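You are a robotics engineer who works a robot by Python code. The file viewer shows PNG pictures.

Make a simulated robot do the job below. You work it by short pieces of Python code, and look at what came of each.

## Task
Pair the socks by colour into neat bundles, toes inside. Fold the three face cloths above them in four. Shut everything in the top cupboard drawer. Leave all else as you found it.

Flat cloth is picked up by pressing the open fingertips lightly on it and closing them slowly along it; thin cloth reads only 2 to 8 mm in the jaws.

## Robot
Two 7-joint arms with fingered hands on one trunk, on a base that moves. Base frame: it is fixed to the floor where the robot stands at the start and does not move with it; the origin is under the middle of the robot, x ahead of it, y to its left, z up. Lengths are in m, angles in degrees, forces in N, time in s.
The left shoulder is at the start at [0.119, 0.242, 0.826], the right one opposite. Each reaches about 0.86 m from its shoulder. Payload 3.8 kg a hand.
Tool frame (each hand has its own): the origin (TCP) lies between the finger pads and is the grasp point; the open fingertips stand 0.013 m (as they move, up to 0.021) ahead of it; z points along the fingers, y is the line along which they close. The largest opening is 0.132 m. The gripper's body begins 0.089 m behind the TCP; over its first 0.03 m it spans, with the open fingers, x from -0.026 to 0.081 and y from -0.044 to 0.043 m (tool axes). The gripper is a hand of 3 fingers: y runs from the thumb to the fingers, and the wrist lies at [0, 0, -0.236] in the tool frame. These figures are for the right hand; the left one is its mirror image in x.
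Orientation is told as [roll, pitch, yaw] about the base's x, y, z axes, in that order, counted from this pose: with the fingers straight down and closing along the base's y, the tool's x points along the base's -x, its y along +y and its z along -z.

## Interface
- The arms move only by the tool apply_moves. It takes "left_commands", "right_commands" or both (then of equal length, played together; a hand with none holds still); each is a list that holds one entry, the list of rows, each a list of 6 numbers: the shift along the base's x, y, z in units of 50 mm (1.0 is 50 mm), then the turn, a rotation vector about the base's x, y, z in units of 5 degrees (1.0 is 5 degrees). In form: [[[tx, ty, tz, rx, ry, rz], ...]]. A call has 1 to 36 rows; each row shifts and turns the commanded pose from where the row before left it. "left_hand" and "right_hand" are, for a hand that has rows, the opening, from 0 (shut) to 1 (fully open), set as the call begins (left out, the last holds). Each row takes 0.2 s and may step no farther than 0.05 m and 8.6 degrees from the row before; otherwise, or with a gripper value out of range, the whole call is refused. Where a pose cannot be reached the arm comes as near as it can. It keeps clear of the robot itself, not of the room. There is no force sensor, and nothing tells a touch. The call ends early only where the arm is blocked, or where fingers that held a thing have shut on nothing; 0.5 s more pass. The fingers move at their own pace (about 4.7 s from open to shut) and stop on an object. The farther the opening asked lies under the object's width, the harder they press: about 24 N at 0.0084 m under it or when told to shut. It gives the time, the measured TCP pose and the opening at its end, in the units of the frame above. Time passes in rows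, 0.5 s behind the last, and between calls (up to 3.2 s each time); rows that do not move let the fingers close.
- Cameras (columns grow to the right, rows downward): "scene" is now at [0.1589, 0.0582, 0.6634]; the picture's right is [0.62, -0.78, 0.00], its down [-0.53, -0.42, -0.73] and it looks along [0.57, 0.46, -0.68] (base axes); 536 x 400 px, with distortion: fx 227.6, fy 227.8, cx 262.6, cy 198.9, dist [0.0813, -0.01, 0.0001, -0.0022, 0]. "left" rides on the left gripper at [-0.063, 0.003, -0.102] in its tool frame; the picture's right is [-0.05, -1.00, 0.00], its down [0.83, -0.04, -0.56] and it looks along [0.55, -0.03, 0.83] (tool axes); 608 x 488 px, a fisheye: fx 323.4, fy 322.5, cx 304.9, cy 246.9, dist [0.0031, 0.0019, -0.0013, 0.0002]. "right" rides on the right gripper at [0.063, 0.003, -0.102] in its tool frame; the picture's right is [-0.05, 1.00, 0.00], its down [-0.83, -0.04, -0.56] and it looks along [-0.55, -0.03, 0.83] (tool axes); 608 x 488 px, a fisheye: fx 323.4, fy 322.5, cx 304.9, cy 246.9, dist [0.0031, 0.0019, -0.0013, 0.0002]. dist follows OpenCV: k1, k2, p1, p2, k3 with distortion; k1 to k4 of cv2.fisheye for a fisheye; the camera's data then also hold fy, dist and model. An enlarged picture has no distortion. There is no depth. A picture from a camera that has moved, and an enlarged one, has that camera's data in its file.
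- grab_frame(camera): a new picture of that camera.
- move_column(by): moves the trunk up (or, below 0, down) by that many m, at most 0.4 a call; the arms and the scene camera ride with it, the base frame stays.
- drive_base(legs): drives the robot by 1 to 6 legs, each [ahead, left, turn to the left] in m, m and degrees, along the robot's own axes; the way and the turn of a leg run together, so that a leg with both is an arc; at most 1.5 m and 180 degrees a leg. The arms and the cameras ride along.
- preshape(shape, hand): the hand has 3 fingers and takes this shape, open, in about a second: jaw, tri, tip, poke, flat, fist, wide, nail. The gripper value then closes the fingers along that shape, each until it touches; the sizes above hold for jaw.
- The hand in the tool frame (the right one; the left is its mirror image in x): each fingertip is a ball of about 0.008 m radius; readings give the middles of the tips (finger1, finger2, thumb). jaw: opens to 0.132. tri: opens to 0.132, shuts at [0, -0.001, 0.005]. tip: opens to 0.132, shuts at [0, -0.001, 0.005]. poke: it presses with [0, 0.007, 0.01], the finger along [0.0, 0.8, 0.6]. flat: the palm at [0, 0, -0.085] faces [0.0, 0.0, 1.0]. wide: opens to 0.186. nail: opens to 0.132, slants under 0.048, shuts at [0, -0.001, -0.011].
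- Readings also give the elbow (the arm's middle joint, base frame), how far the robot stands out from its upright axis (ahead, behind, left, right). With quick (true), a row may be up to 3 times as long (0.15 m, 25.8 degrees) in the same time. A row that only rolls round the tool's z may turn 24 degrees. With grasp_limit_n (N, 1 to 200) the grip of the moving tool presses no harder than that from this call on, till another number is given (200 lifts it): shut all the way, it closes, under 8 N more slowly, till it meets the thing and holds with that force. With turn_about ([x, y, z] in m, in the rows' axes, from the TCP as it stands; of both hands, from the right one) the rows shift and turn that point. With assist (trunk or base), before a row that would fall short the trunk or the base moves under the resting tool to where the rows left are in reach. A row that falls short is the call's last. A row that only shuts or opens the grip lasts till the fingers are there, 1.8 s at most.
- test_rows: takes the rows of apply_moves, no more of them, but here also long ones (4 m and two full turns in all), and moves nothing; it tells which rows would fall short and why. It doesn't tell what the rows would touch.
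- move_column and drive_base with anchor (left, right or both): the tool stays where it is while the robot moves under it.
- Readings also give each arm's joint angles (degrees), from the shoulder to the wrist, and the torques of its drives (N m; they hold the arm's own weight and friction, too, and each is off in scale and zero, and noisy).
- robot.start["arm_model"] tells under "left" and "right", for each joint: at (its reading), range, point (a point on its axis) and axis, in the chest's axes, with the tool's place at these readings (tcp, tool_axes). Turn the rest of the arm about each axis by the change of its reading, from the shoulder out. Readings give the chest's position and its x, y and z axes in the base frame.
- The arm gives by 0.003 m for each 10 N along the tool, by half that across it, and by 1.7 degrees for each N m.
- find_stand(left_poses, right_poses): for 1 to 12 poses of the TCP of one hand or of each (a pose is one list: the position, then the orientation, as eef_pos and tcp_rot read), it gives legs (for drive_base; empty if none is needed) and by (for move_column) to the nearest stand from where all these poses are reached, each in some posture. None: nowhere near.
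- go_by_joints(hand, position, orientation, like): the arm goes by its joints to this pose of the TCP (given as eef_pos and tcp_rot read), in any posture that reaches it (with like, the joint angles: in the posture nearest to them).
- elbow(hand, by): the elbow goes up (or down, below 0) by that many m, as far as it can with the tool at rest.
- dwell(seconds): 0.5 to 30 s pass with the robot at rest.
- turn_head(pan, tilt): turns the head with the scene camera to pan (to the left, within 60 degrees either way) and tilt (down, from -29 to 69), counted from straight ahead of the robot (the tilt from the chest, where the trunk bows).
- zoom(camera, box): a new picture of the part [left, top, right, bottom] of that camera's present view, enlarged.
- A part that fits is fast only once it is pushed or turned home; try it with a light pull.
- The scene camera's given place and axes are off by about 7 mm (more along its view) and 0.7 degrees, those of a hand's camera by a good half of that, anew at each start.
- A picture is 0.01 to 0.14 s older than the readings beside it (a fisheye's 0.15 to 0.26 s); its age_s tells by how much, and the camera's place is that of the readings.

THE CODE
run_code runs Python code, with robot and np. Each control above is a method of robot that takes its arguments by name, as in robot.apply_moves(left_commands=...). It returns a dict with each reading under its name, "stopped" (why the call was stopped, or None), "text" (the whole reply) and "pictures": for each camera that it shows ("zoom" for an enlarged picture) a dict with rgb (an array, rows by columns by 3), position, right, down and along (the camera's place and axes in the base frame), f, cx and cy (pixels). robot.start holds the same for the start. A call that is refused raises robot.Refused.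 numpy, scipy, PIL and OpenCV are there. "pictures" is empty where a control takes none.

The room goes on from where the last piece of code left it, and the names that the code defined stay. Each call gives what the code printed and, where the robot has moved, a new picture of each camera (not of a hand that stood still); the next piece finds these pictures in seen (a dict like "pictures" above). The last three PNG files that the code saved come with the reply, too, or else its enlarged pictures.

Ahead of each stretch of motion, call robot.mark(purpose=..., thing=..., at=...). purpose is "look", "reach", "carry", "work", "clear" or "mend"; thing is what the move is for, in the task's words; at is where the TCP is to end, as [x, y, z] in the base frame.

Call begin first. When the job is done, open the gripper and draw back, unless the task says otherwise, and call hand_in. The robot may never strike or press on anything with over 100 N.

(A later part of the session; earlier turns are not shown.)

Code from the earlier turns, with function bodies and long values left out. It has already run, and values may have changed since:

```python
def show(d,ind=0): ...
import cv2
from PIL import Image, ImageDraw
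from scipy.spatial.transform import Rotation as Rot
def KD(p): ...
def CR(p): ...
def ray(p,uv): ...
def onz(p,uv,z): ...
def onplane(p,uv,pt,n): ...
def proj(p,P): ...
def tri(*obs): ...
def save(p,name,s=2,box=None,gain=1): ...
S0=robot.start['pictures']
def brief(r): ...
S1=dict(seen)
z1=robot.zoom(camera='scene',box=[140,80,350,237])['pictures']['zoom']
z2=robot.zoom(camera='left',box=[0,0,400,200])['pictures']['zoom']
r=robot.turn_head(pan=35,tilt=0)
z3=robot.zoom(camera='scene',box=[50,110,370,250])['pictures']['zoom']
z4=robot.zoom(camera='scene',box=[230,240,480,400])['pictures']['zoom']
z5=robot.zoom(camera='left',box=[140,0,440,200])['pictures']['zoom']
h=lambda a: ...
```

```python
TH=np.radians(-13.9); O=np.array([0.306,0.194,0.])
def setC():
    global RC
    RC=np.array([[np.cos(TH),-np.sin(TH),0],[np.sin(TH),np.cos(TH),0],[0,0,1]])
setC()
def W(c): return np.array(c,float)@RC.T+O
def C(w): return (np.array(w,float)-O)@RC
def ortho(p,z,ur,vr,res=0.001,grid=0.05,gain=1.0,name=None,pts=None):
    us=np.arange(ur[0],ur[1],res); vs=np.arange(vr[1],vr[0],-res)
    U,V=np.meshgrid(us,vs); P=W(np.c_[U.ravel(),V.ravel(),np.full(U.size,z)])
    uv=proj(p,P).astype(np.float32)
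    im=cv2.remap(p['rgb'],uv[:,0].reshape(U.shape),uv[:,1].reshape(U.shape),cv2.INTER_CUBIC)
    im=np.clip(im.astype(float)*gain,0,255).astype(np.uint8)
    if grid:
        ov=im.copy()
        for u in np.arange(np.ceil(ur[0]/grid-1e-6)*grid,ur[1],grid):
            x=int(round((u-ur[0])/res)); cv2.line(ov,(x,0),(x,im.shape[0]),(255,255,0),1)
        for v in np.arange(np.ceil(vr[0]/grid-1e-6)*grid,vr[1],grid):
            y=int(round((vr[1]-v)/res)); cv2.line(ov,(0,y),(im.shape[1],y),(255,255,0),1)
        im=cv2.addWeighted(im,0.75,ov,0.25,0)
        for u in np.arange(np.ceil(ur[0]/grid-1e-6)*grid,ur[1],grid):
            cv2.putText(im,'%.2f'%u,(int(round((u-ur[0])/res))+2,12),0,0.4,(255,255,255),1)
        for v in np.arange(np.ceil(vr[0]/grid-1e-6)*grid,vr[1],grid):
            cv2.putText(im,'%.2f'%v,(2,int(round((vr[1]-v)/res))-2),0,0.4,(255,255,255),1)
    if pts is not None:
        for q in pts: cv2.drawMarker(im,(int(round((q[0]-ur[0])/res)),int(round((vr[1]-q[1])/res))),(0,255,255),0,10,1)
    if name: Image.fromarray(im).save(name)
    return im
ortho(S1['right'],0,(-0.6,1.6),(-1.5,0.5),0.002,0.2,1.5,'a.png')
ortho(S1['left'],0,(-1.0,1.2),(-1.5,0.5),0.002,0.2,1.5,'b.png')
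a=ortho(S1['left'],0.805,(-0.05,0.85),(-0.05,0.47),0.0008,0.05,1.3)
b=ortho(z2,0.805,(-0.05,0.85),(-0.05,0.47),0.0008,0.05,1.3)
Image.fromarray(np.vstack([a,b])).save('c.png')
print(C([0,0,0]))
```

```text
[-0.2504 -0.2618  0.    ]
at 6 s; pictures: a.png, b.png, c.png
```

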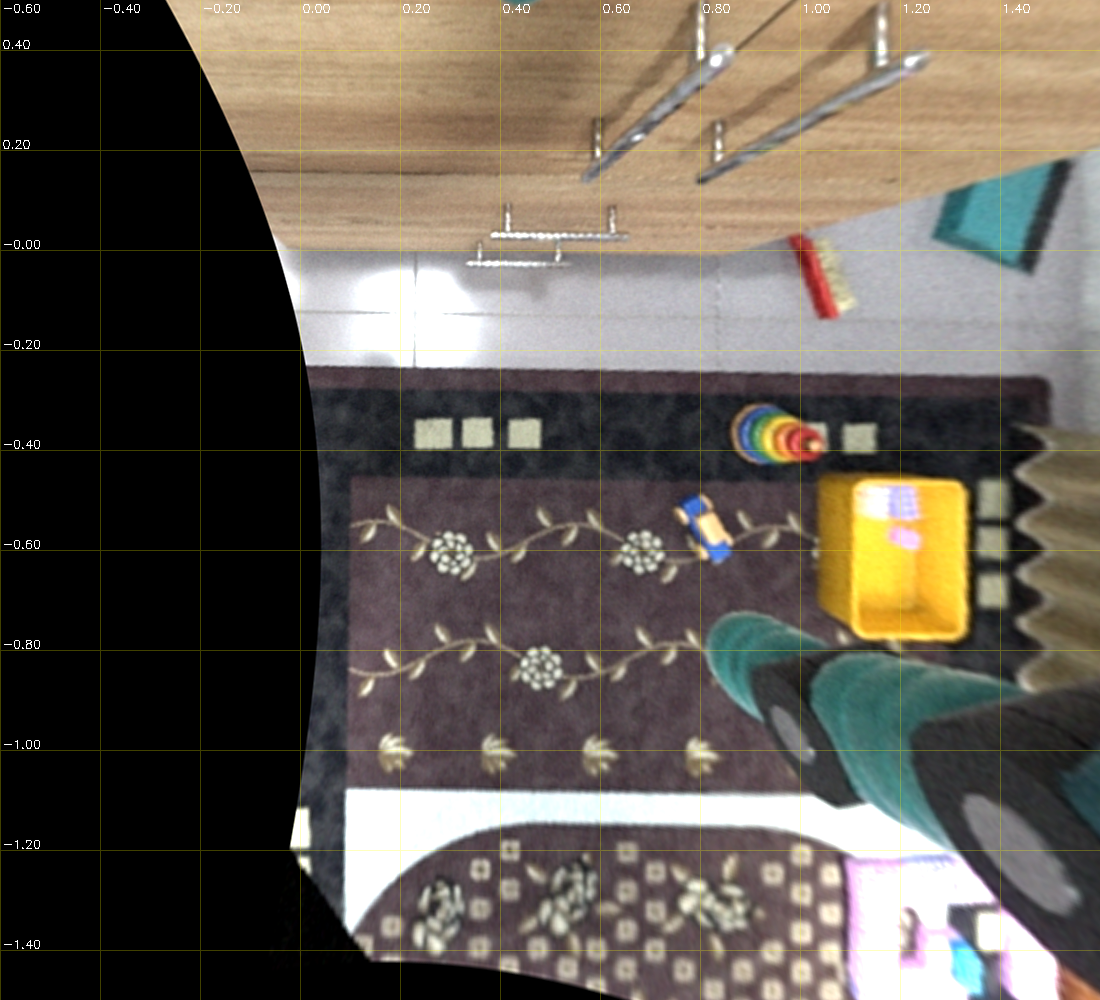

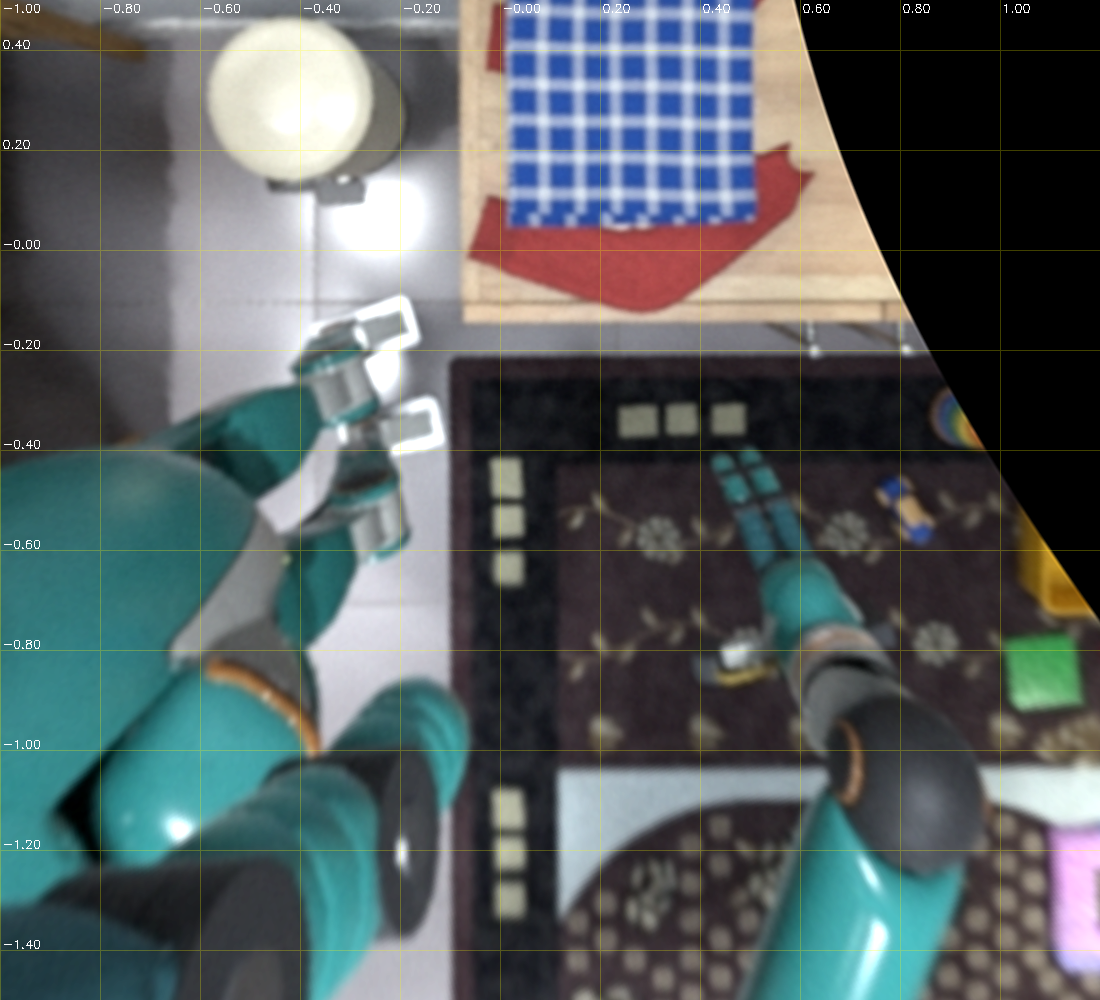

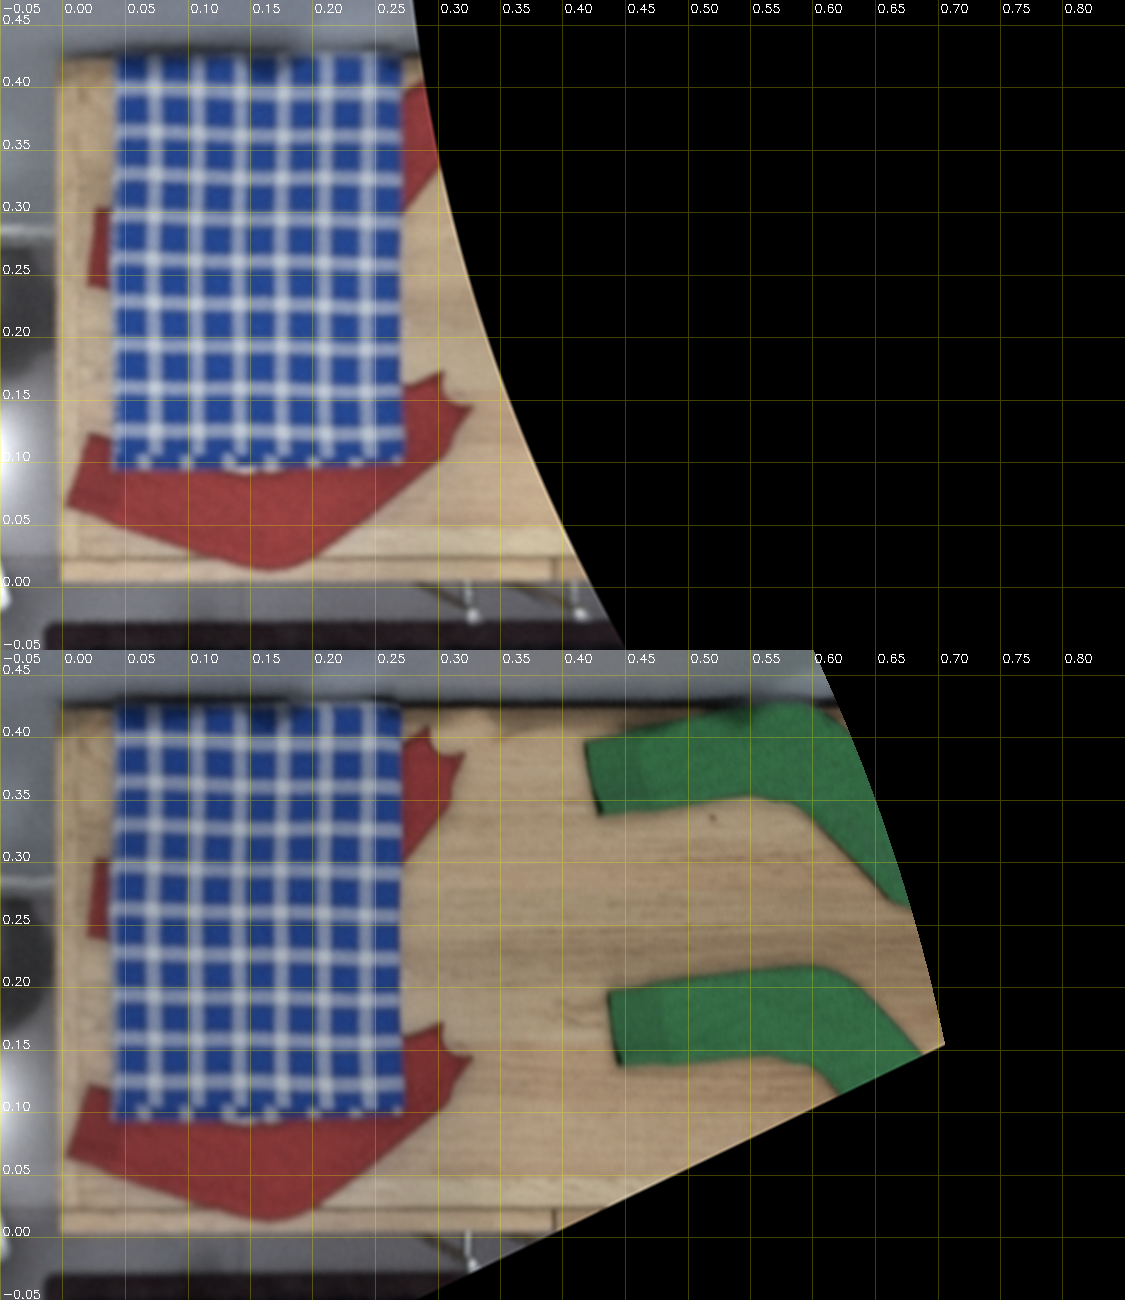

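```python
from scipy.optimize import least_squares
AM=robot.start['arm_model']
R0=np.diag([-1.,1,-1])
def rpy2R(rpy): return Rot.from_euler('xyz',rpy,degrees=True).as_matrix()@R0
def R2rpy(R): return Rot.from_matrix(R@R0.T).as_euler('xyz',degrees=True)
def rodr(a,t):
    a=np.array(a,float); a=a/np.linalg.norm(a); K=np.array([[0,-a[2],a[1]],[a[2],0,-a[0]],[-a[1],a[0],0]])
    return np.eye(3)+np.sin(t)*K+(1-np.cos(t))*K@K
def fk(hand,q):
    m=AM[hand]; R=np.eye(3); t=np.zeros(3); pts=[]
    for i in range(7):
        p=np.array(m['point'][i]); pts.append(R@p+t)
        Ri=rodr(m['axis'][i],np.radians(q[i]-m['at'][i]))
        t=t+R@(p-Ri@p); R=R@Ri
    return R@np.array(m['tcp'])+t, R@np.array(m['tool_axes']).T, np.array(pts)
def fkw(hand,q,chest):
    cp,cR=chest; p,R,pts=fk(hand,q); return cR@p+cp,cR@R,pts@cR.T+cp
def chest_of(r): return np.array(r['chest position']),np.array(r['chest axes']).T
for hd in ('left','right'):
    p,R,pts=fkw(hd,r[hd+'_joint angles'],chest_of(r)); print(p,r[hd+'_eef_pos'],R2rpy(R),r[hd+'_tcp_rot']); print(pts)
def ik(hand,p,R,chest,q0,w=0.002):
    rg=np.array(AM[hand]['range']); q0=np.clip(np.array(q0,float),rg[:,0]+1,rg[:,1]-1)
    def f(q):
        pp,RR,_=fkw(hand,q,chest)
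        return np.r_[(pp-p)*100,Rot.from_matrix(RR@R.T).as_rotvec()*30,w*(q-q0)]
    s=least_squares(f,q0,bounds=(rg[:,0]+.5,rg[:,1]-.5),max_nfev=80)
    e=f(s.x); return s.x,np.linalg.norm(e[:3])/100,np.degrees(np.linalg.norm(e[3:6])/30)
ch=chest_of(r)
QN=np.array([50,25,-40,70,60,-80,0.])
for hd,y in (('right',-0.15),('left',0.15)):
  for yaw in (0,90,180,-90):
    for x in (0.3,0.5,0.6):
        q,e,ea=ik(hd,np.array([x,y,0.815]),rpy2R([0,0,yaw]),ch,QN)
        print(hd,yaw,x,q.round(),round(e,3),round(ea,1),fkw(hd,q,ch)[2][3].round(2))
```

```text
[0.3564 0.3083 1.4073] [0.3567, 0.308, 1.4071] [ -0.3033 -11.8325   0.7229] [-0.4, -11.9, 0.8]
[[ 0.002   0.1741  1.1811]
 [-0.0028  0.2429  1.1822]
 [ 0.0215  0.2964  1.259 ]
 [ 0.0982  0.4007  1.4463]
 [ 0.1641  0.3874  1.5198]
 [ 0.308   0.3089  1.6386]
 [ 0.3193  0.3088  1.5847]]
[ 0.506  -0.0337  0.8971] [0.5058, -0.0335, 0.8973] [-0.587  -0.1163 -0.4668] [-0.5, -0.1, -0.4]
[[ 0.002  -0.1737  1.1811]
 [ 0.0235 -0.238   1.1938]
 [ 0.1144 -0.2575  1.1668]
 [ 0.334  -0.2751  1.1094]
 [ 0.4058 -0.2058  1.1106]
 [ 0.5054 -0.0312  1.1334]
 [ 0.5056 -0.0318  1.0785]]
right 0 0.3 [  45.   48.  -54.  128.   59. -100.  -12.] 0.0 0.0 [ 0.21 -0.43  1.02]
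right 0 0.5 [ 60.  36. -51.  82.  62. -94. -41.] 0.0 0.0 [ 0.29 -0.36  1.05]
right 0 0.6 [ 73.  22. -49.  42.  61. -87. -62.] 0.0 0.0 [ 0.33 -0.27  1.08]
right 90 0.3 [ 56.  53. -68. 128.  64. -89. -96.] 0.0 0.0 [ 0.24 -0.44  1.07]
right 90 0.5 [  65.   39.  -59.   82.   68.  -88. -128.] 0.0 0.0 [ 0.29 -0.37  1.07]
right 90 0.6 [  74.   23.  -54.   42.   66.  -85. -151.] 0.0 0.0 [ 0.33 -0.27  1.09]
right 180 0.3 [  32.   36.  -39.  127.   48. -114.  157.] 0.0 0.0 [ 0.17 -0.4   0.95]
right 180 0.5 [  46.   12.  -13.   81.   22. -114.  116.] 0.0 0.0 [ 0.24 -0.26  0.95]
right 180 0.6 [ 69.  16. -29.  41.  41. -93. 113.] 0.0 0.0 [ 0.32 -0.25  1.06]
right -90 0.3 [  32.   36.  -39.  127.   48. -114.   67.] 0.0 0.0 [ 0.17 -0.4   0.95]
right -90 0.5 [  53.   29.  -37.   82.   50. -102.   43.] 0.0 0.0 [ 0.27 -0.34  1.01]
right -90 0.6 [ 71.  20. -41.  42.  53. -89.  26.] 0.0 0.0 [ 0.32 -0.26  1.07]
left 0 0.3 [  32.   36.  -39.  127.   48. -114.  157.] 0.0 0.0 [0.17 0.4  0.95]
left 0 0.5 [  46.   11.  -13.   81.   22. -114.  116.] 0.0 0.0 [0.24 0.26 0.95]
left 0 0.6 [ 69.  16. -29.  41.  41. -93. 113.] 0.0 0.0 [0.32 0.25 1.06]
left 90 0.3 [ 56.  53. -68. 128.  64. -89. -96.] 0.0 0.0 [0.24 0.44 1.07]
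left 90 0.5 [  65.   39.  -59.   82.   68.  -88. -128.] 0.0 0.0 [0.29 0.37 1.07]
left 90 0.6 [  74.   23.  -54.   42.   66.  -85. -151.] 0.0 0.0 [0.33 0.27 1.09]
left 180 0.3 [  45.   47.  -54.  128.   59. -100.  -12.] 0.0 0.0 [0.21 0.43 1.02]
left 180 0.5 [ 60.  36. -51.  82.  62. -94. -41.] 0.0 0.0 [0.29 0.36 1.05]
left 180 0.6 [ 73.  22. -49.  42.  61. -87. -62.] 0.0 0.0 [0.33 0.27 1.08]
left -90 0.3 [  32.   36.  -39.  127.   48. -114.   67.] 0.0 0.0 [0.17 0.4  0.95]
left -90 0.5 [  53.   29.  -37.   82.   50. -103.   43.] 0.0 0.0 [0.27 0.34 1.01]
left -90 0.6 [ 71.  20. -41.  42.  53. -89.  26.] 0.0 0.0 [0.32 0.26 1.07]
at 6 s; pictures: none, as the robot has not moved
```

```python
robot.mark(purpose='reach',thing='green socks',at=[0.38,0.17,0.99])
q,e,ea=ik('left',np.array([0.38,0.17,0.99]),rpy2R([0,-15,0])@Rot.from_rotvec([0,0,np.pi]).as_matrix(),ch,QN); print(q,e,ea)
Rl=rpy2R([0,-15,0])@Rot.from_rotvec([0,0,np.pi]).as_matrix()
print(Rl, R2rpy(Rl))
# check joint-space path clearance
qa=np.array(r['left_joint angles'])
for s in np.linspace(0,1,9):
    p,R,pts=fkw('left',qa+(q-qa)*s,ch); print(C(p).round(2),C(pts[5]).round(2),C(pts[3]).round(2))
```

```text
[  60.7401   53.1327  -37.3217  131.8997   71.6619 -110.5625  -11.9462] 6.26366374854054e-06 0.0005166286588573857
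[[ 0.9659  0.      0.2588]
 [ 0.     -1.      0.    ]
 [ 0.2588  0.     -0.9659]] [  0.  15. 180.]
[0.02 0.12 1.41] [-0.03  0.11  1.64] [-0.25  0.15  1.45]
[0.07 0.12 1.43] [-0.07  0.19  1.61] [-0.3   0.2   1.42]
[0.1  0.13 1.48] [-0.09  0.26  1.55] [-0.33  0.24  1.37]
[0.12 0.19 1.52] [-0.09  0.3   1.47] [-0.34  0.27  1.31]
[0.15 0.27 1.49] [-0.06  0.3   1.39] [-0.33  0.29  1.25]
[0.21 0.3  1.36] [-0.02  0.26  1.31] [-0.29  0.3   1.19]
[0.24 0.23 1.2 ] [0.02 0.19 1.26] [-0.24  0.29  1.15]
[0.2  0.09 1.06] [0.04 0.09 1.23] [-0.17  0.27  1.12]
[ 0.08 -0.01  0.99] [ 0.02 -0.02  1.22] [-0.1   0.23  1.1 ]
at 6 s; pictures: none, as the robot has not moved
```

```python
def leg_to(r,cu,cv,head=None):
    x,y,hd=r['robot x, y, heading']; tgt=W([cu,cv,0])[:2]
    th=np.radians((90+np.degrees(TH) if head is None else head)-hd)
    d=tgt-np.array([x,y]); a=-np.radians(hd)-th/2
    d=np.array([[np.cos(a),-np.sin(a)],[np.sin(a),np.cos(a)]])@d/np.sinc(th/2/np.pi)
    return [float(d[0]),float(d[1]),float(np.degrees(th))]
lg=leg_to(r,0.45,-0.52); print(lg)
robot.mark(purpose='reach',thing='socks on the cupboard',at=W([0.48,0.0,0.9]).tolist())
r=robot.drive_base(legs=[lg]); brief(r); print(C(r['robot x, y, heading'][:2]+[0]))
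r=robot.turn_head(pan=0,tilt=20)
```

```text
[0.2430637011352744, -0.7656383203576155, 76.0]
stopped None
clock 13.7
left_eef_pos [0.4005, -0.0018, 1.4078]
left_tcp_rot [-0.4, -11.9, 76.8]
left_opening 0.1318
left_joint angles [-14.0, 146.8, 61.4, 64.5, -48.3, 115.3, -63.7]
left_elbow [0.248, -0.23, 1.446]
right_eef_pos [0.7679, 0.0608, 0.8975]
right_tcp_rot [-0.5, -0.1, 75.6]
right_opening 0.1318
right_joint angles [77.4, 25.5, -57.9, 75.2, 70.9, -96.9, -29.3]
right_elbow [0.961, -0.1639, 1.1101]
robot x, y, heading [0.6135, -0.4221, 76.1]
trunk travel left (down, up) [-0.482, 0.0]
stands out [0.56, 0.28, 0.48, 0.35]
chest position [0.609, -0.4391, 1.1836]
head pan, tilt [34.9, -0.1]
[ 0.4465 -0.5242  0.    ]
at 15 s; pictures: scene, right, left
```

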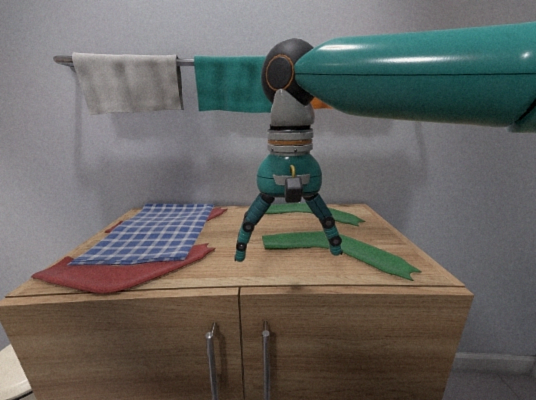

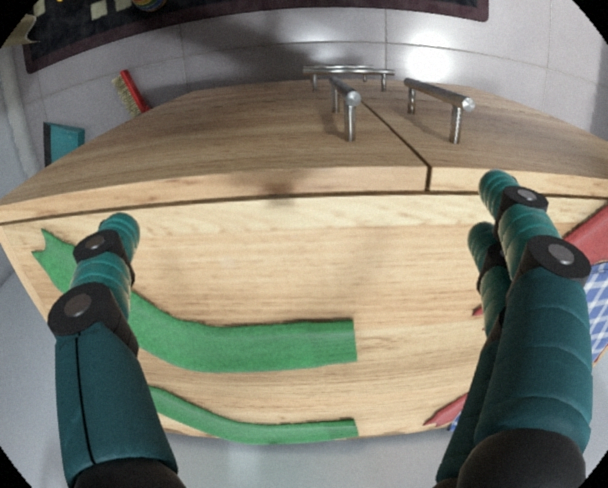

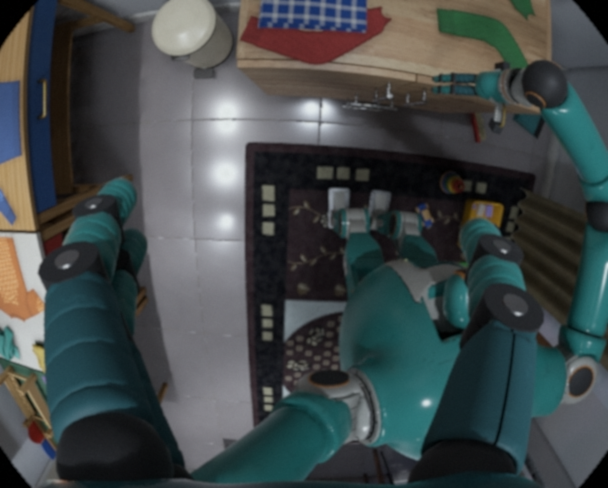

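```python
S3=dict(seen); r3=r
def ori(hand,yaw=0,tilt=0,side=0):
    """tool axes in C. yaw 0: closing along u, camera to the robot; yaw: turn about vertical; tilt: fingers lean to +v; side: fingers lean to +u"""
    y=np.array([-1.,0,0]) if hand=='right' else np.array([1.,0,0]); z=np.array([0,0,-1.]); R=np.c_[np.cross(y,z),y,z]
    return Rot.from_rotvec([np.radians(tilt),-np.radians(side),0]).as_matrix()@rodr([0,0,1],np.radians(yaw))@R
def poseC(r,hand): return C(r[hand+'_eef_pos']),RC.T@rpy2R(r[hand+'_tcp_rot'])
def ikC(hand,p,R,r,q0=None):
    return ik(hand,W(p),RC@R,chest_of(r),QN if q0 is None else q0)
pl=np.array([0.27,-0.07,0.98]); Rl=ori('left',0,10)
q,e,ea=ikC('left',pl,Rl,r); print(q,e,ea)
robot.mark(purpose='reach',thing='green socks',at=W(pl).tolist())
r=robot.go_by_joints(hand='left',position=W(pl).tolist(),orientation=R2rpy(RC@Rl).tolist(),like=q.tolist()); brief(r)
```

```text
[  64.0951   49.8642  -39.1994  111.8161   70.7083 -107.5155  -26.3196] 4.384731587181115e-06 0.0004346288040159995
stopped None
clock 21.1
left_eef_pos [0.5508, 0.0612, 0.9798]
left_tcp_rot [0.1, 9.9, -103.8]
left_opening 0.1318
left_joint angles [66.9, 52.8, -43.6, 112.0, 73.5, -103.7, -25.0]
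left_elbow [0.2639, -0.0499, 1.126]
right_eef_pos [0.7677, 0.0607, 0.8975]
right_tcp_rot [-0.5, -0.1, 75.6]
right_opening 0.1318
right_joint angles [77.5, 25.6, -57.9, 75.3, 70.9, -97.0, -29.2]
right_elbow [0.9609, -0.164, 1.1089]
robot x, y, heading [0.6136, -0.4221, 76.1]
trunk travel left (down, up) [-0.482, 0.0]
stands out [0.56, 0.28, 0.5, 0.35]
chest position [0.6088, -0.439, 1.1834]
head pan, tilt [-0.1, 19.9]
at 21 s; pictures: scene, left
```

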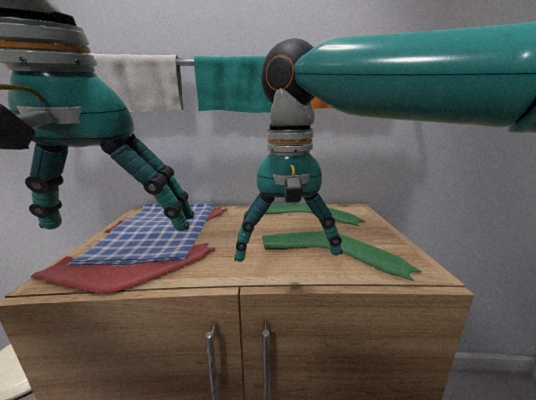

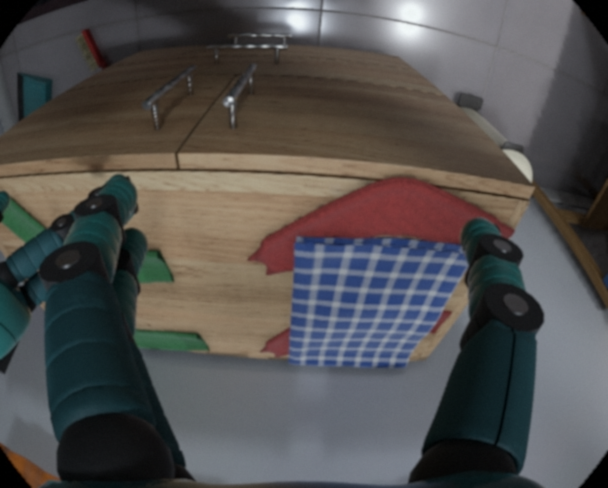

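```python
S4=dict(seen); r4=r
S4['right']=robot.grab_frame(camera='right')['pictures']['right']
save(S4['left'],'a.png',3,box=(100,90,560,400),gain=1.3)
save(S4['right'],'b.png',3,box=(0,80,520,460))
save(S4['scene'],'c.png',3,box=(0,170,500,360),gain=1.3)
```

```text
at 21 s; pictures: a.png, b.png, c.png
```

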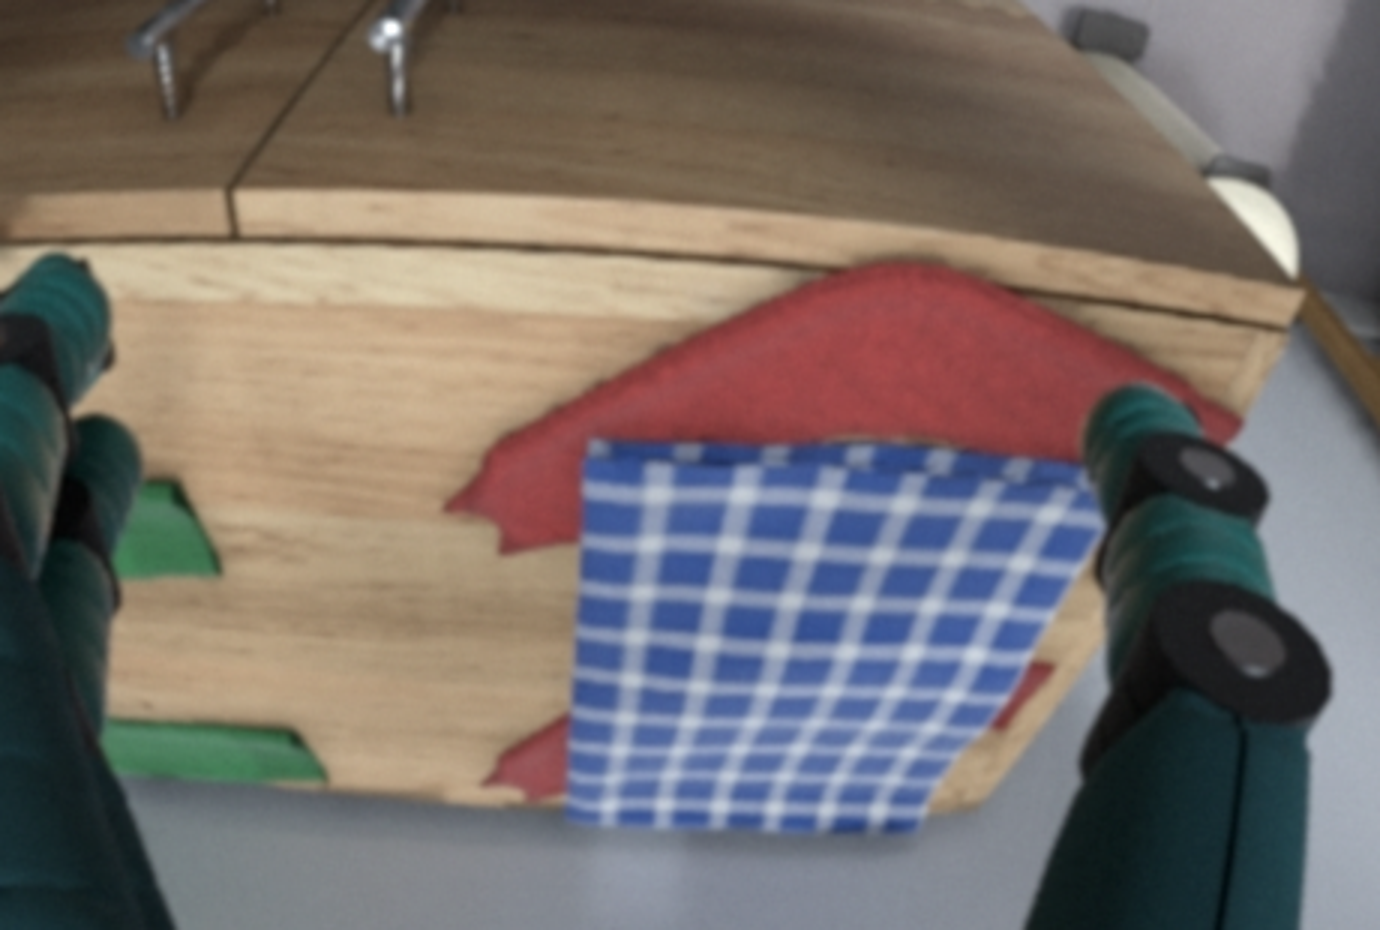

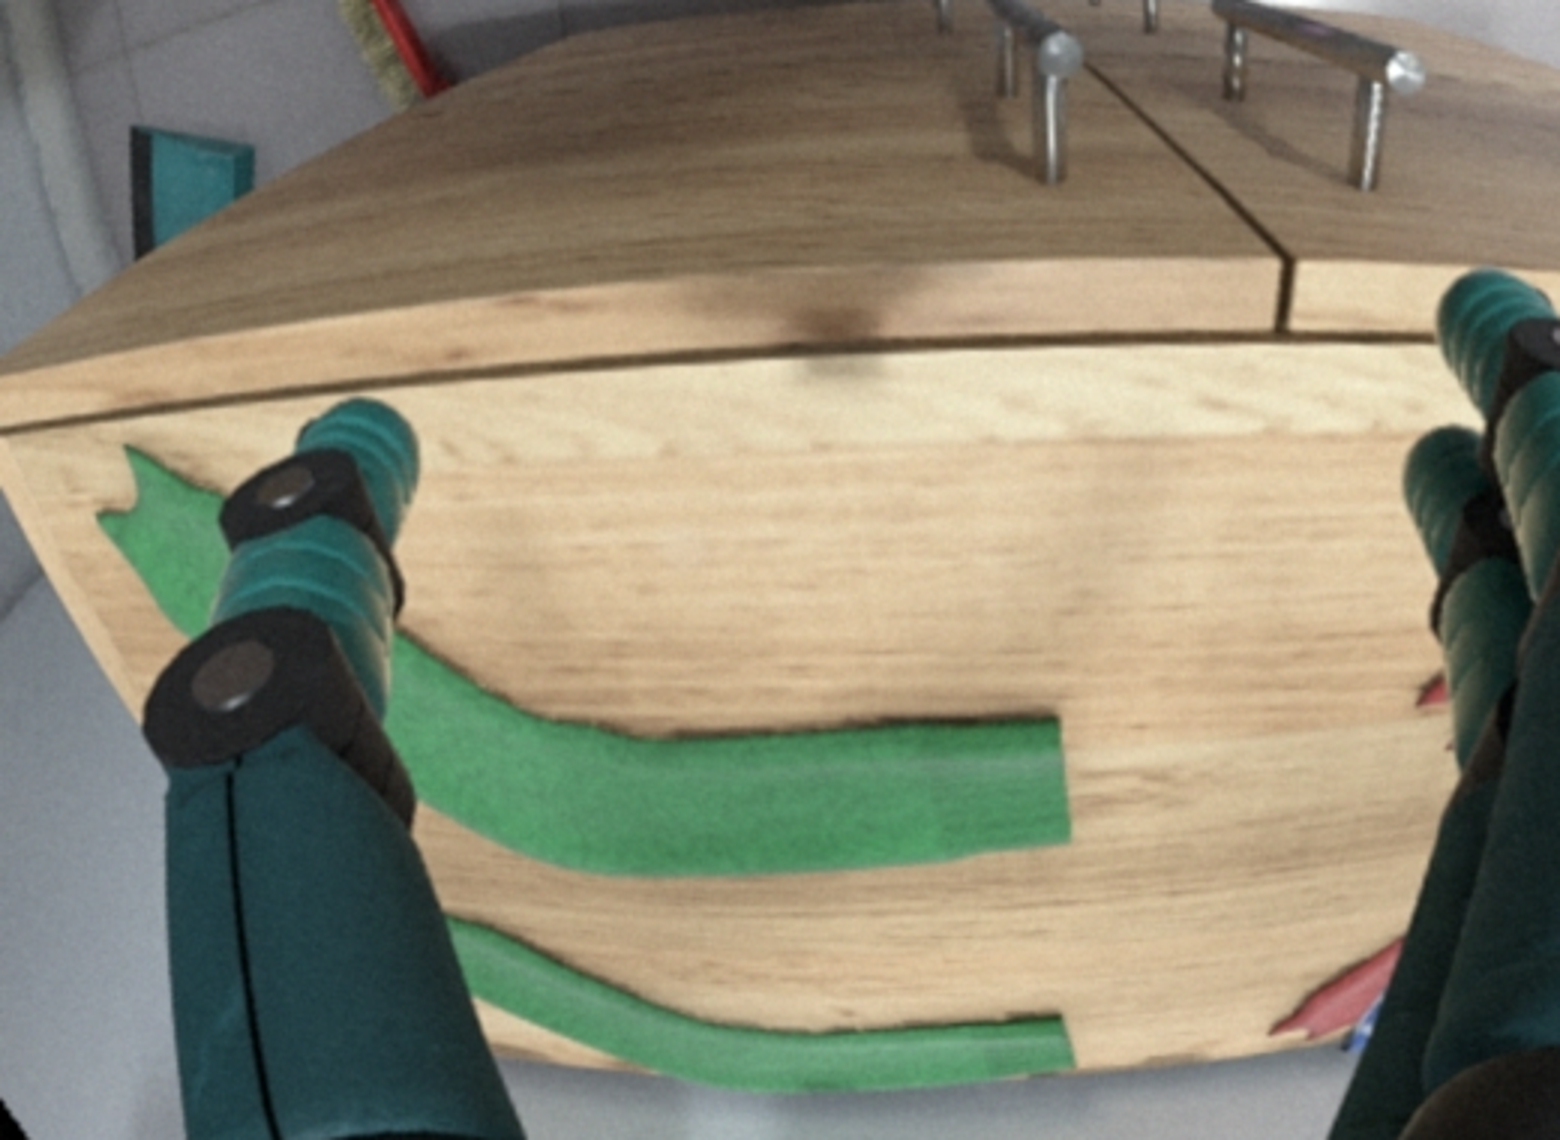

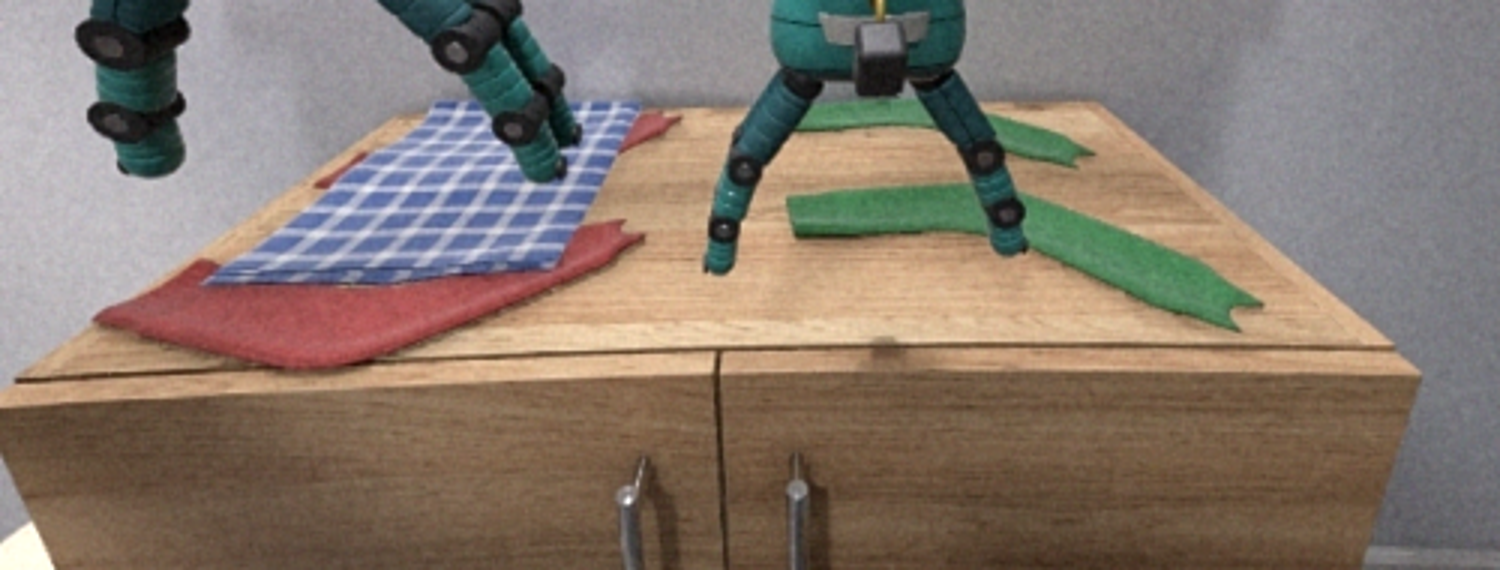

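```python
OBS=[]
def add(cam,p,s,off,**pts):
    for k,v in pts.items(): OBS.append((cam,p,k,(np.array(v,float)+0.5)/s-0.5+np.array(off)))
add('left',S4['left'],3,(100,90),A=(1305,289),B=(230,188),B2=(235,238),F=(443,509),G=(501,555),H=(480,784),I=(527,800),K=(221,575),M=(328,780),HL=(386,35),HR=(141,42),D=(975,808),RC1=(1243,424),RR1=(1055,664),T1=(589,441))
add('right',S4['right'],3,(0,80),B=(1290,259),B2=(1282,338),F=(1415,705),H=(1270,1033),K=(1071,842),M=(1076,1067),HL=(1405,70),HR=(1060,56),N=(125,445),P=(96,515))
add('scene',S4['scene'],3,(0,170),B=(716,373),B2=(718,350),F=(646,237),G=(627,219),H=(682,117),K=(786,198),HL=(626,495),HR=(797,488),N=(1242,331),P=(1265,305),Q=(1078,167),R=(1097,154),Cc=(1421,376),E=(1100,102),D=(398,116),RC1=(93,321),RR1=(314,187),T1=(556,267))
add('left',z5,2,(0,0),A=(807,953),D=(240,770),B=(1033,309),B2=(1009,299),F=(781,349),G=(724,379),H=(379,200),I=(332,247),K=(756,80),RC1=(735,924),RR1=(509,823),HL=(1031,454),HR=(1092,283),T1=(819,487))
add('left',z2,2,(0,0),K=(1072,461),M=(884,403),Q=(1114,35))
add('scene',z4,2,(0,0),B=(752,660),B2=(713,640),F=(392,562),G=(320,560),H=(88,401),I=(35,408),K=(426,449),M=(181,357),N=(882,401),P=(855,373),Q=(559,313),R=(547,294),Cc=(963,383),E=(443,248),T1=(399,663))
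add('scene',z1,2,(0,0),D=(39,261),RC1=(429,668),RR1=(240,401),F=(947,254),G=(868,252),H=(619,108),I=(556,115),T1=(939,331),K=(1005,159),M=(729,68))
add('left',S0['left'],2,(0,0),A=(793,496),D=(88,320),RC1=(696,470),RR1=(366,350))
add('right',S1['right'],1,(0,0),B=(447,336),HL=(418,266),HR=(385,331),Cc=(337,467))
CAL={c:np.zeros(6) for c in ('left','right','scene')}
def cal(cam,p,x=None):
    x=CAL[cam] if x is None else x
    R=CR(p); U,_,Vt=np.linalg.svd(R); R=U@Vt
    R2=R@Rot.from_rotvec(x[3:]).as_matrix()
    q=dict(p); q['position']=np.array(p['position'])+R@x[:3]; q['right'],q['down'],q['along']=R2.T
    return q
def bundle(verbose=True):
    names=sorted({o[2] for o in OBS}); cams=['left','right','scene']
    X0=np.array([tri(*[(cal(o[0],o[1]),o[3]) for o in OBS if o[2]==n])[0] for n in names])
    def f(x):
        X=x[18:].reshape(-1,3); res=[]
        for cam,p,k,uv in OBS:
            i=cams.index(cam); pp=cal(cam,p,x[6*i:6*i+6]); Xk=X[names.index(k)]
            d=np.linalg.norm(Xk-pp['position']); sig=np.hypot(0.6,p['f']*0.0015/d)
            res+=list((proj(pp,Xk)[0]-uv)/sig)
        for i,c in enumerate(cams):
            s=1 if c=='scene' else .6
            res+=list(x[6*i:6*i+3]/(0.005*s))+list(x[6*i+3:6*i+6]/(np.radians(.5)*s))
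        return np.array(res)
    s=least_squares(f,np.r_[np.concatenate([CAL[c] for c in cams]),X0.ravel()],loss='soft_l1',f_scale=1.5)
    for i,c in enumerate(cams): CAL[c]=s.x[6*i:6*i+6]; print(c,CAL[c][:3]*1000,np.degrees(CAL[c][3:]))
    e=f(s.x)[:2*len(OBS)].reshape(-1,2); print('rms',np.sqrt((e**2).mean()))
    for o,ee in zip(OBS,e):
        if np.linalg.norm(ee)>2.5: print('bad',o[0],o[2],ee)
    PT=dict(zip(names,s.x[18:].reshape(-1,3)))
    if verbose:
        for n in names: print(n,C(PT[n]))
    return PT
PT=bundle()
```

```text
left [ 4.9966 -0.5163  2.8104] [-0.2097 -0.0103  0.2018]
right [ 4.562  -2.0042 15.131 ] [ 0.1293  0.1888 -0.107 ]
scene [ -7.9337  -1.4364 -20.5549] [-0.399   0.0406  1.0796]
rms 10.40451517774564
bad left HR [-0.8507  2.4521]
bad left RC1 [ 0.3175 -2.9594]
bad scene Q [-13.6078 -24.278 ]
bad left Q [109.1283  44.6033]
bad scene Q [ 60.681  -40.8263]
A [-0.0041 -0.0029  0.7957]
B [ 0.3937 -0.0031  0.7891]
B2 [0.3936 0.0135 0.7897]
Cc [ 0.795  -0.0043  0.7863]
D [-0.005   0.42    0.7901]
E [0.8005 0.4119 0.7854]
F [0.3273 0.1375 0.7951]
G [0.304  0.1654 0.7937]
H [0.323  0.3809 0.7933]
HL [ 0.3455 -0.0422  0.7443]
HR [ 0.4391 -0.042   0.7439]
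I [0.2948 0.4043 0.7908]
K [0.4366 0.1901 0.7946]
M [0.4213 0.3925 0.7925]
N [0.7154 0.0235 0.7907]
P [0.7429 0.0455 0.7936]
Q [0.6074 0.0964 0.9185]
R [0.7343 0.2677 0.7927]
RC1 [-0.0009  0.0581  0.7999]
RR1 [0.0172 0.2351 0.7962]
T1 [0.2683 0.0923 0.7986]
at 21 s; pictures: none, as the robot has not moved
```

```python
OBS=[o for o in OBS if not(o[0]=='left' and o[2]=='Q')]
for c in CAL: CAL[c]=np.zeros(6)
PT=bundle()
def tipsW(r,hand):
    return np.array(r[hand+'_fingertips'])@rpy2R(r[hand+'_tcp_rot']).T+np.array(r[hand+'_eef_pos'])
def draw(cam,p,P,name,s=3,box=None,rad=0.008,gain=1.2):
    pp=cal(cam,p); a=np.clip(p['rgb']*gain,0,255).astype(np.uint8); im=Image.fromarray(a)
    box=box or (0,0,im.width,im.height); im=im.crop(box); im=im.resize((int(im.width*s),int(im.height*s)),Image.BICUBIC); d=ImageDraw.Draw(im)
    for X in np.array(P).reshape(-1,3):
        uv=(proj(pp,X)[0]-np.array(box[:2])+.5)*s; rr=pp['f']*rad/np.linalg.norm(X-pp['position'])*s
        d.ellipse([uv[0]-rr,uv[1]-rr,uv[0]+rr,uv[1]+rr],outline=(255,255,0))
    if name: im.save(name)
    return im
draw('left',S4['left'],tipsW(r,'left'),'a.png',2,(0,120,608,350)); draw('right',S4['right'],tipsW(r,'right'),'b.png',2,(0,120,608,350))
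draw('scene',S4['scene'],np.r_[tipsW(r,'left'),tipsW(r,'right')],'c.png',3,(0,150,400,300))
```

```text
left [ 2.3483 -0.4538  2.3229] [-0.1879  0.2824  0.0887]
right [ 2.6693 -1.6067 16.1793] [ 0.1289  0.382  -0.2589]
scene [ -5.0648  -1.0161 -20.4083] [-0.413  -0.2133  1.1252]
rms 0.7526452151334316
bad left RC1 [ 0.1676 -2.9361]
bad left D [ 2.8561 -0.6464]
A [-0.0039 -0.0034  0.7952]
B [ 0.3951 -0.0026  0.7883]
B2 [0.3951 0.014  0.789 ]
Cc [ 0.7968 -0.0022  0.7849]
D [-0.0056  0.4189  0.7907]
E [0.8011 0.4153 0.7838]
F [0.3282 0.138  0.7943]
G [0.3047 0.1659 0.7928]
H [0.3228 0.3815 0.7927]
HL [ 0.3469 -0.0422  0.7437]
HR [ 0.4409 -0.0416  0.7432]
I [0.2947 0.405  0.7901]
K [0.4376 0.1913 0.7935]
M [0.4213 0.3936 0.7916]
N [0.7172 0.0256 0.7892]
P [0.7449 0.0479 0.792 ]
Q [0.7077 0.2457 0.7894]
R [0.7354 0.2705 0.7911]
RC1 [-0.0008  0.0576  0.7996]
RR1 [0.0172 0.2345 0.7963]
T1 [0.2693 0.0925 0.7977]
at 21 s; pictures: a.png, b.png, c.png
```

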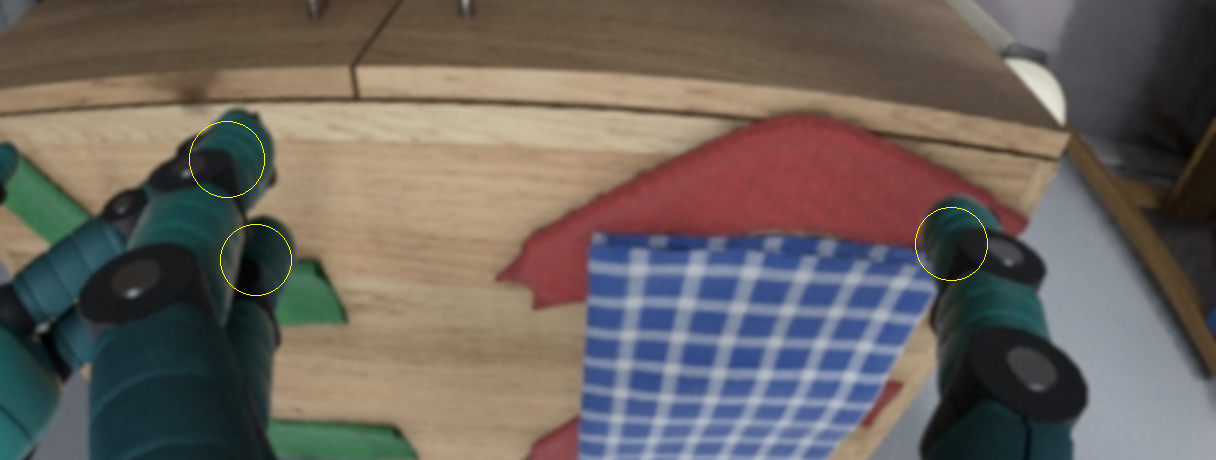

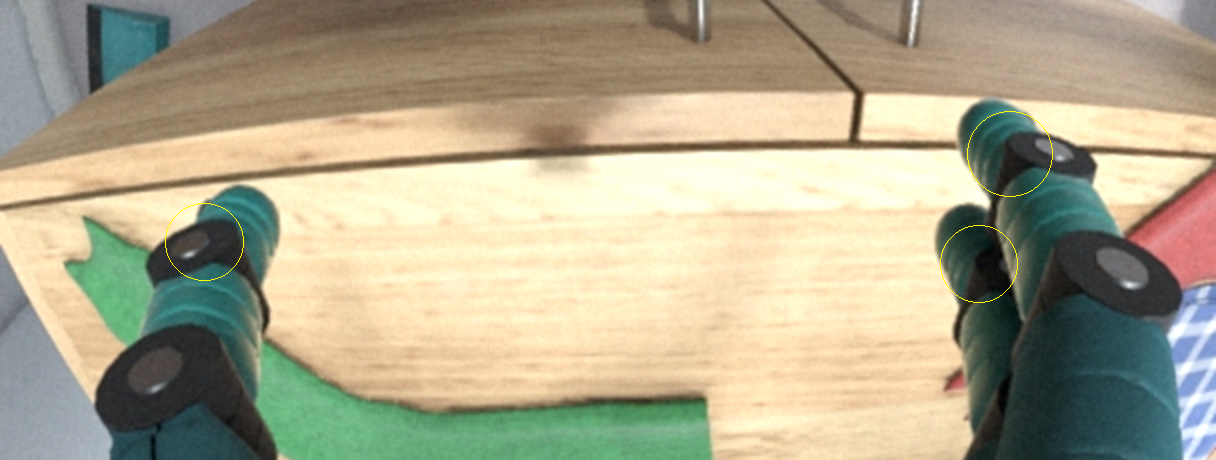

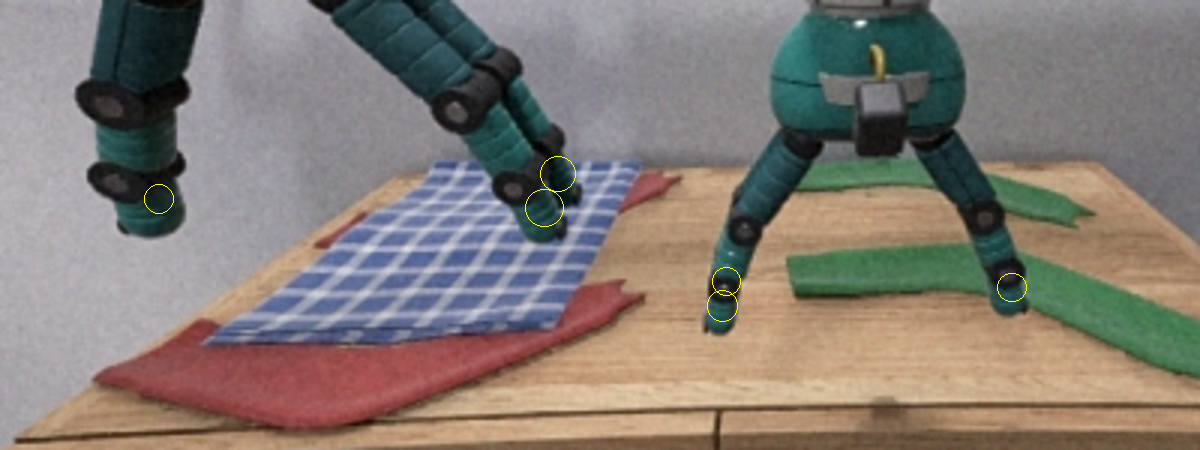

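```python
def px(v,s,off): return (np.array(v,float)+.5)/s-.5+np.array(off)
FT=[]
tl=tipsW(r4,'left'); tr=tipsW(r4,'right')
def nearest(p,T,uv): return T[np.argmin(np.linalg.norm(proj(p,T)-uv,axis=1))]
for v in [(240,143),(268,245),(960,233)]:
    uv=px(v,2,(0,120)); FT.append(('left',S4['left'],nearest(S4['left'],tl,uv),uv,None))
for v in [(241,222),(995,135),(965,235)]:
    uv=px(v,2,(0,120)); FT.append(('right',S4['right'],nearest(S4['right'],tr,uv),uv,None))
for v in [(720,318),(1009,300)]:
    uv=px(v,3,(0,150)); FT.append(('scene',S4['scene'],nearest(S4['scene'],tr,uv),uv,S4['right']))
for v in [(540,222),(563,188),(152,215)]:
    uv=px(v,3,(0,150)); FT.append(('scene',S4['scene'],nearest(S4['scene'],tl,uv),uv,S4['left']))
for f_ in FT: print(f_[0],proj(f_[1],f_[2])[0]-f_[3])
key=lambda p: tuple(np.round(np.array(p['position'])/0.01).astype(int))
def bundle2(level=('A','B','B2','Cc','D','E'),verbose=True):
    names=sorted({o[2] for o in OBS}); cams=['left','right','scene']; keys=sorted({key(o[1]) for o in OBS if o[0]!='scene'})
    X0=np.array([tri(*[(cal(o[0],o[1]),o[3]) for o in OBS if o[2]==n])[0] for n in names]); nk=len(keys)
    def shifted(pp,dx):
        q=dict(pp); q['position']=pp['position']+dx[:3]; R=Rot.from_rotvec(dx[3:]).as_matrix()@CR(pp); q['right'],q['down'],q['along']=R.T; return q
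    def f(x):
        E=x[18:18+6*nk].reshape(-1,6); X=x[18+6*nk:].reshape(-1,3); res=[]; cache={}
        for cam,p,k,uv in OBS:
            i=cams.index(cam)
            if id(p) not in cache:
                pp=cal(cam,p,x[6*i:6*i+6])
                cache[id(p)]=shifted(pp,E[keys.index(key(p))]) if cam!='scene' else pp
            pp=cache[id(p)]; Xk=X[names.index(k)]
            d=np.linalg.norm(Xk-pp['position']); sig=np.hypot(0.6,p['f']*0.001/d)
            res+=list((proj(pp,Xk)[0]-uv)/sig)
        for cam,p,T,uv,hp in FT:
            i=cams.index(cam); pp=cal(cam,p,x[6*i:6*i+6])
            if hp is not None: T=T+E[keys.index(key(hp))][:3]
            res+=list((proj(pp,T)[0]-uv)/1.5)
        for i,c in enumerate(cams):
            s=1 if c=='scene' else .6
            res+=list(x[6*i:6*i+3]/(0.005*s*np.array([1,1,1.6])))+list(x[6*i+3:6*i+6]/(np.radians(.5)*s))
        res+=list((E[:,:3]/0.003).ravel())+list((E[:,3:]/np.radians(.4)).ravel())
        zs=np.array([X[names.index(n),2] for n in level]); res+=list((zs-zs.mean())/0.001)
        return np.array(res)
    s=least_squares(f,np.r_[np.zeros(18+6*nk),X0.ravel()],loss='soft_l1',f_scale=2,max_nfev=30)
    for i,c in enumerate(cams): CAL[c]=s.x[6*i:6*i+6]; print(c,CAL[c][:3]*1000,np.degrees(CAL[c][3:]))
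    for k,e in zip(keys,s.x[18:18+6*nk].reshape(-1,6)): print(k,e[:3]*1000,np.degrees(e[3:]))
    e=f(s.x)[:2*len(OBS)+2*len(FT)].reshape(-1,2); print('rms',np.sqrt((e**2).mean()),e[len(OBS):].round(1).tolist())
    PT=dict(zip(names,s.x[18+6*nk:].reshape(-1,3)))
    if verbose:
        for n in names: print(n,C(PT[n]))
    return PT
PT=bundle2()
```

```text
left [2.5068 8.035 ]
left [2.2845 6.8048]
left [-1.0772  5.5187]
right [9.6871 6.852 ]
right [-8.1285  9.8252]
right [-5.3725  8.7949]
scene [-6.3397 -0.1781]
scene [0.138  1.0776]
scene [-11.8761  -4.0272]
scene [-13.3634  -4.7652]
scene [-23.5792  -7.5454]
left [0.0497 2.4197 1.647 ] [-0.1366  0.1055 -0.0186]
right [0.0519 2.651  7.0218] [-0.1321  0.2858  0.0282]
scene [ -7.0409  -5.1037 -20.1635] [0.0848 0.0255 1.1367]
(np.int64(40), np.int64(31), np.int64(152)) [ 1.5898  0.6465 -0.7188] [-0.251  -0.3282 -0.4595]
(np.int64(44), np.int64(-3), np.int64(100)) [-0.9353  1.7479 -1.9008] [0.1353 0.0786 0.2844]
(np.int64(50), np.int64(31), np.int64(109)) [ 0.8734 -1.5104 -2.7349] [-0.2393 -0.161  -0.3629]
(np.int64(54), np.int64(-2), np.int64(107)) [-0.5801 -0.7414  1.1958] [ 0.5597 -0.3821  0.4821]
(np.int64(75), np.int64(0), np.int64(100)) [-1.1098  2.2872 -1.0871] [0.1201 0.1735 0.3575]
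rms 0.5683012988868152 [[0.0, 0.5], [-0.1, 0.3], [0.0, -0.6], [-0.2, -0.4], [-0.7, -0.1], [0.7, 1.1], [0.1, 0.4], [-0.0, 0.2], [0.7, 0.1], [-1.3, -0.1], [0.3, -0.3]]
A [-0.0025 -0.0003  0.7973]
B [ 0.3947 -0.0012  0.7972]
B2 [0.3949 0.0157 0.7979]
Cc [ 0.7914 -0.0039  0.7972]
D [-0.0014  0.4191  0.7984]
E [0.7998 0.4124 0.7976]
F [0.3285 0.1392 0.8041]
G [0.3056 0.1671 0.8022]
H [0.3234 0.38   0.8049]
HL [ 0.3473 -0.04    0.7523]
HR [ 0.4406 -0.0399  0.7523]
I [0.2957 0.4034 0.8018]
K [0.437  0.1914 0.8045]
M [0.4206 0.3914 0.8045]
N [0.714  0.025  0.8004]
P [0.7415 0.047  0.8033]
Q [0.7062 0.2439 0.8018]
R [0.7338 0.2684 0.8038]
RC1 [0.0016 0.0612 0.8059]
RR1 [0.0204 0.2356 0.8042]
T1 [0.2705 0.0945 0.8059]
at 21 s; pictures: none, as the robot has not moved
```

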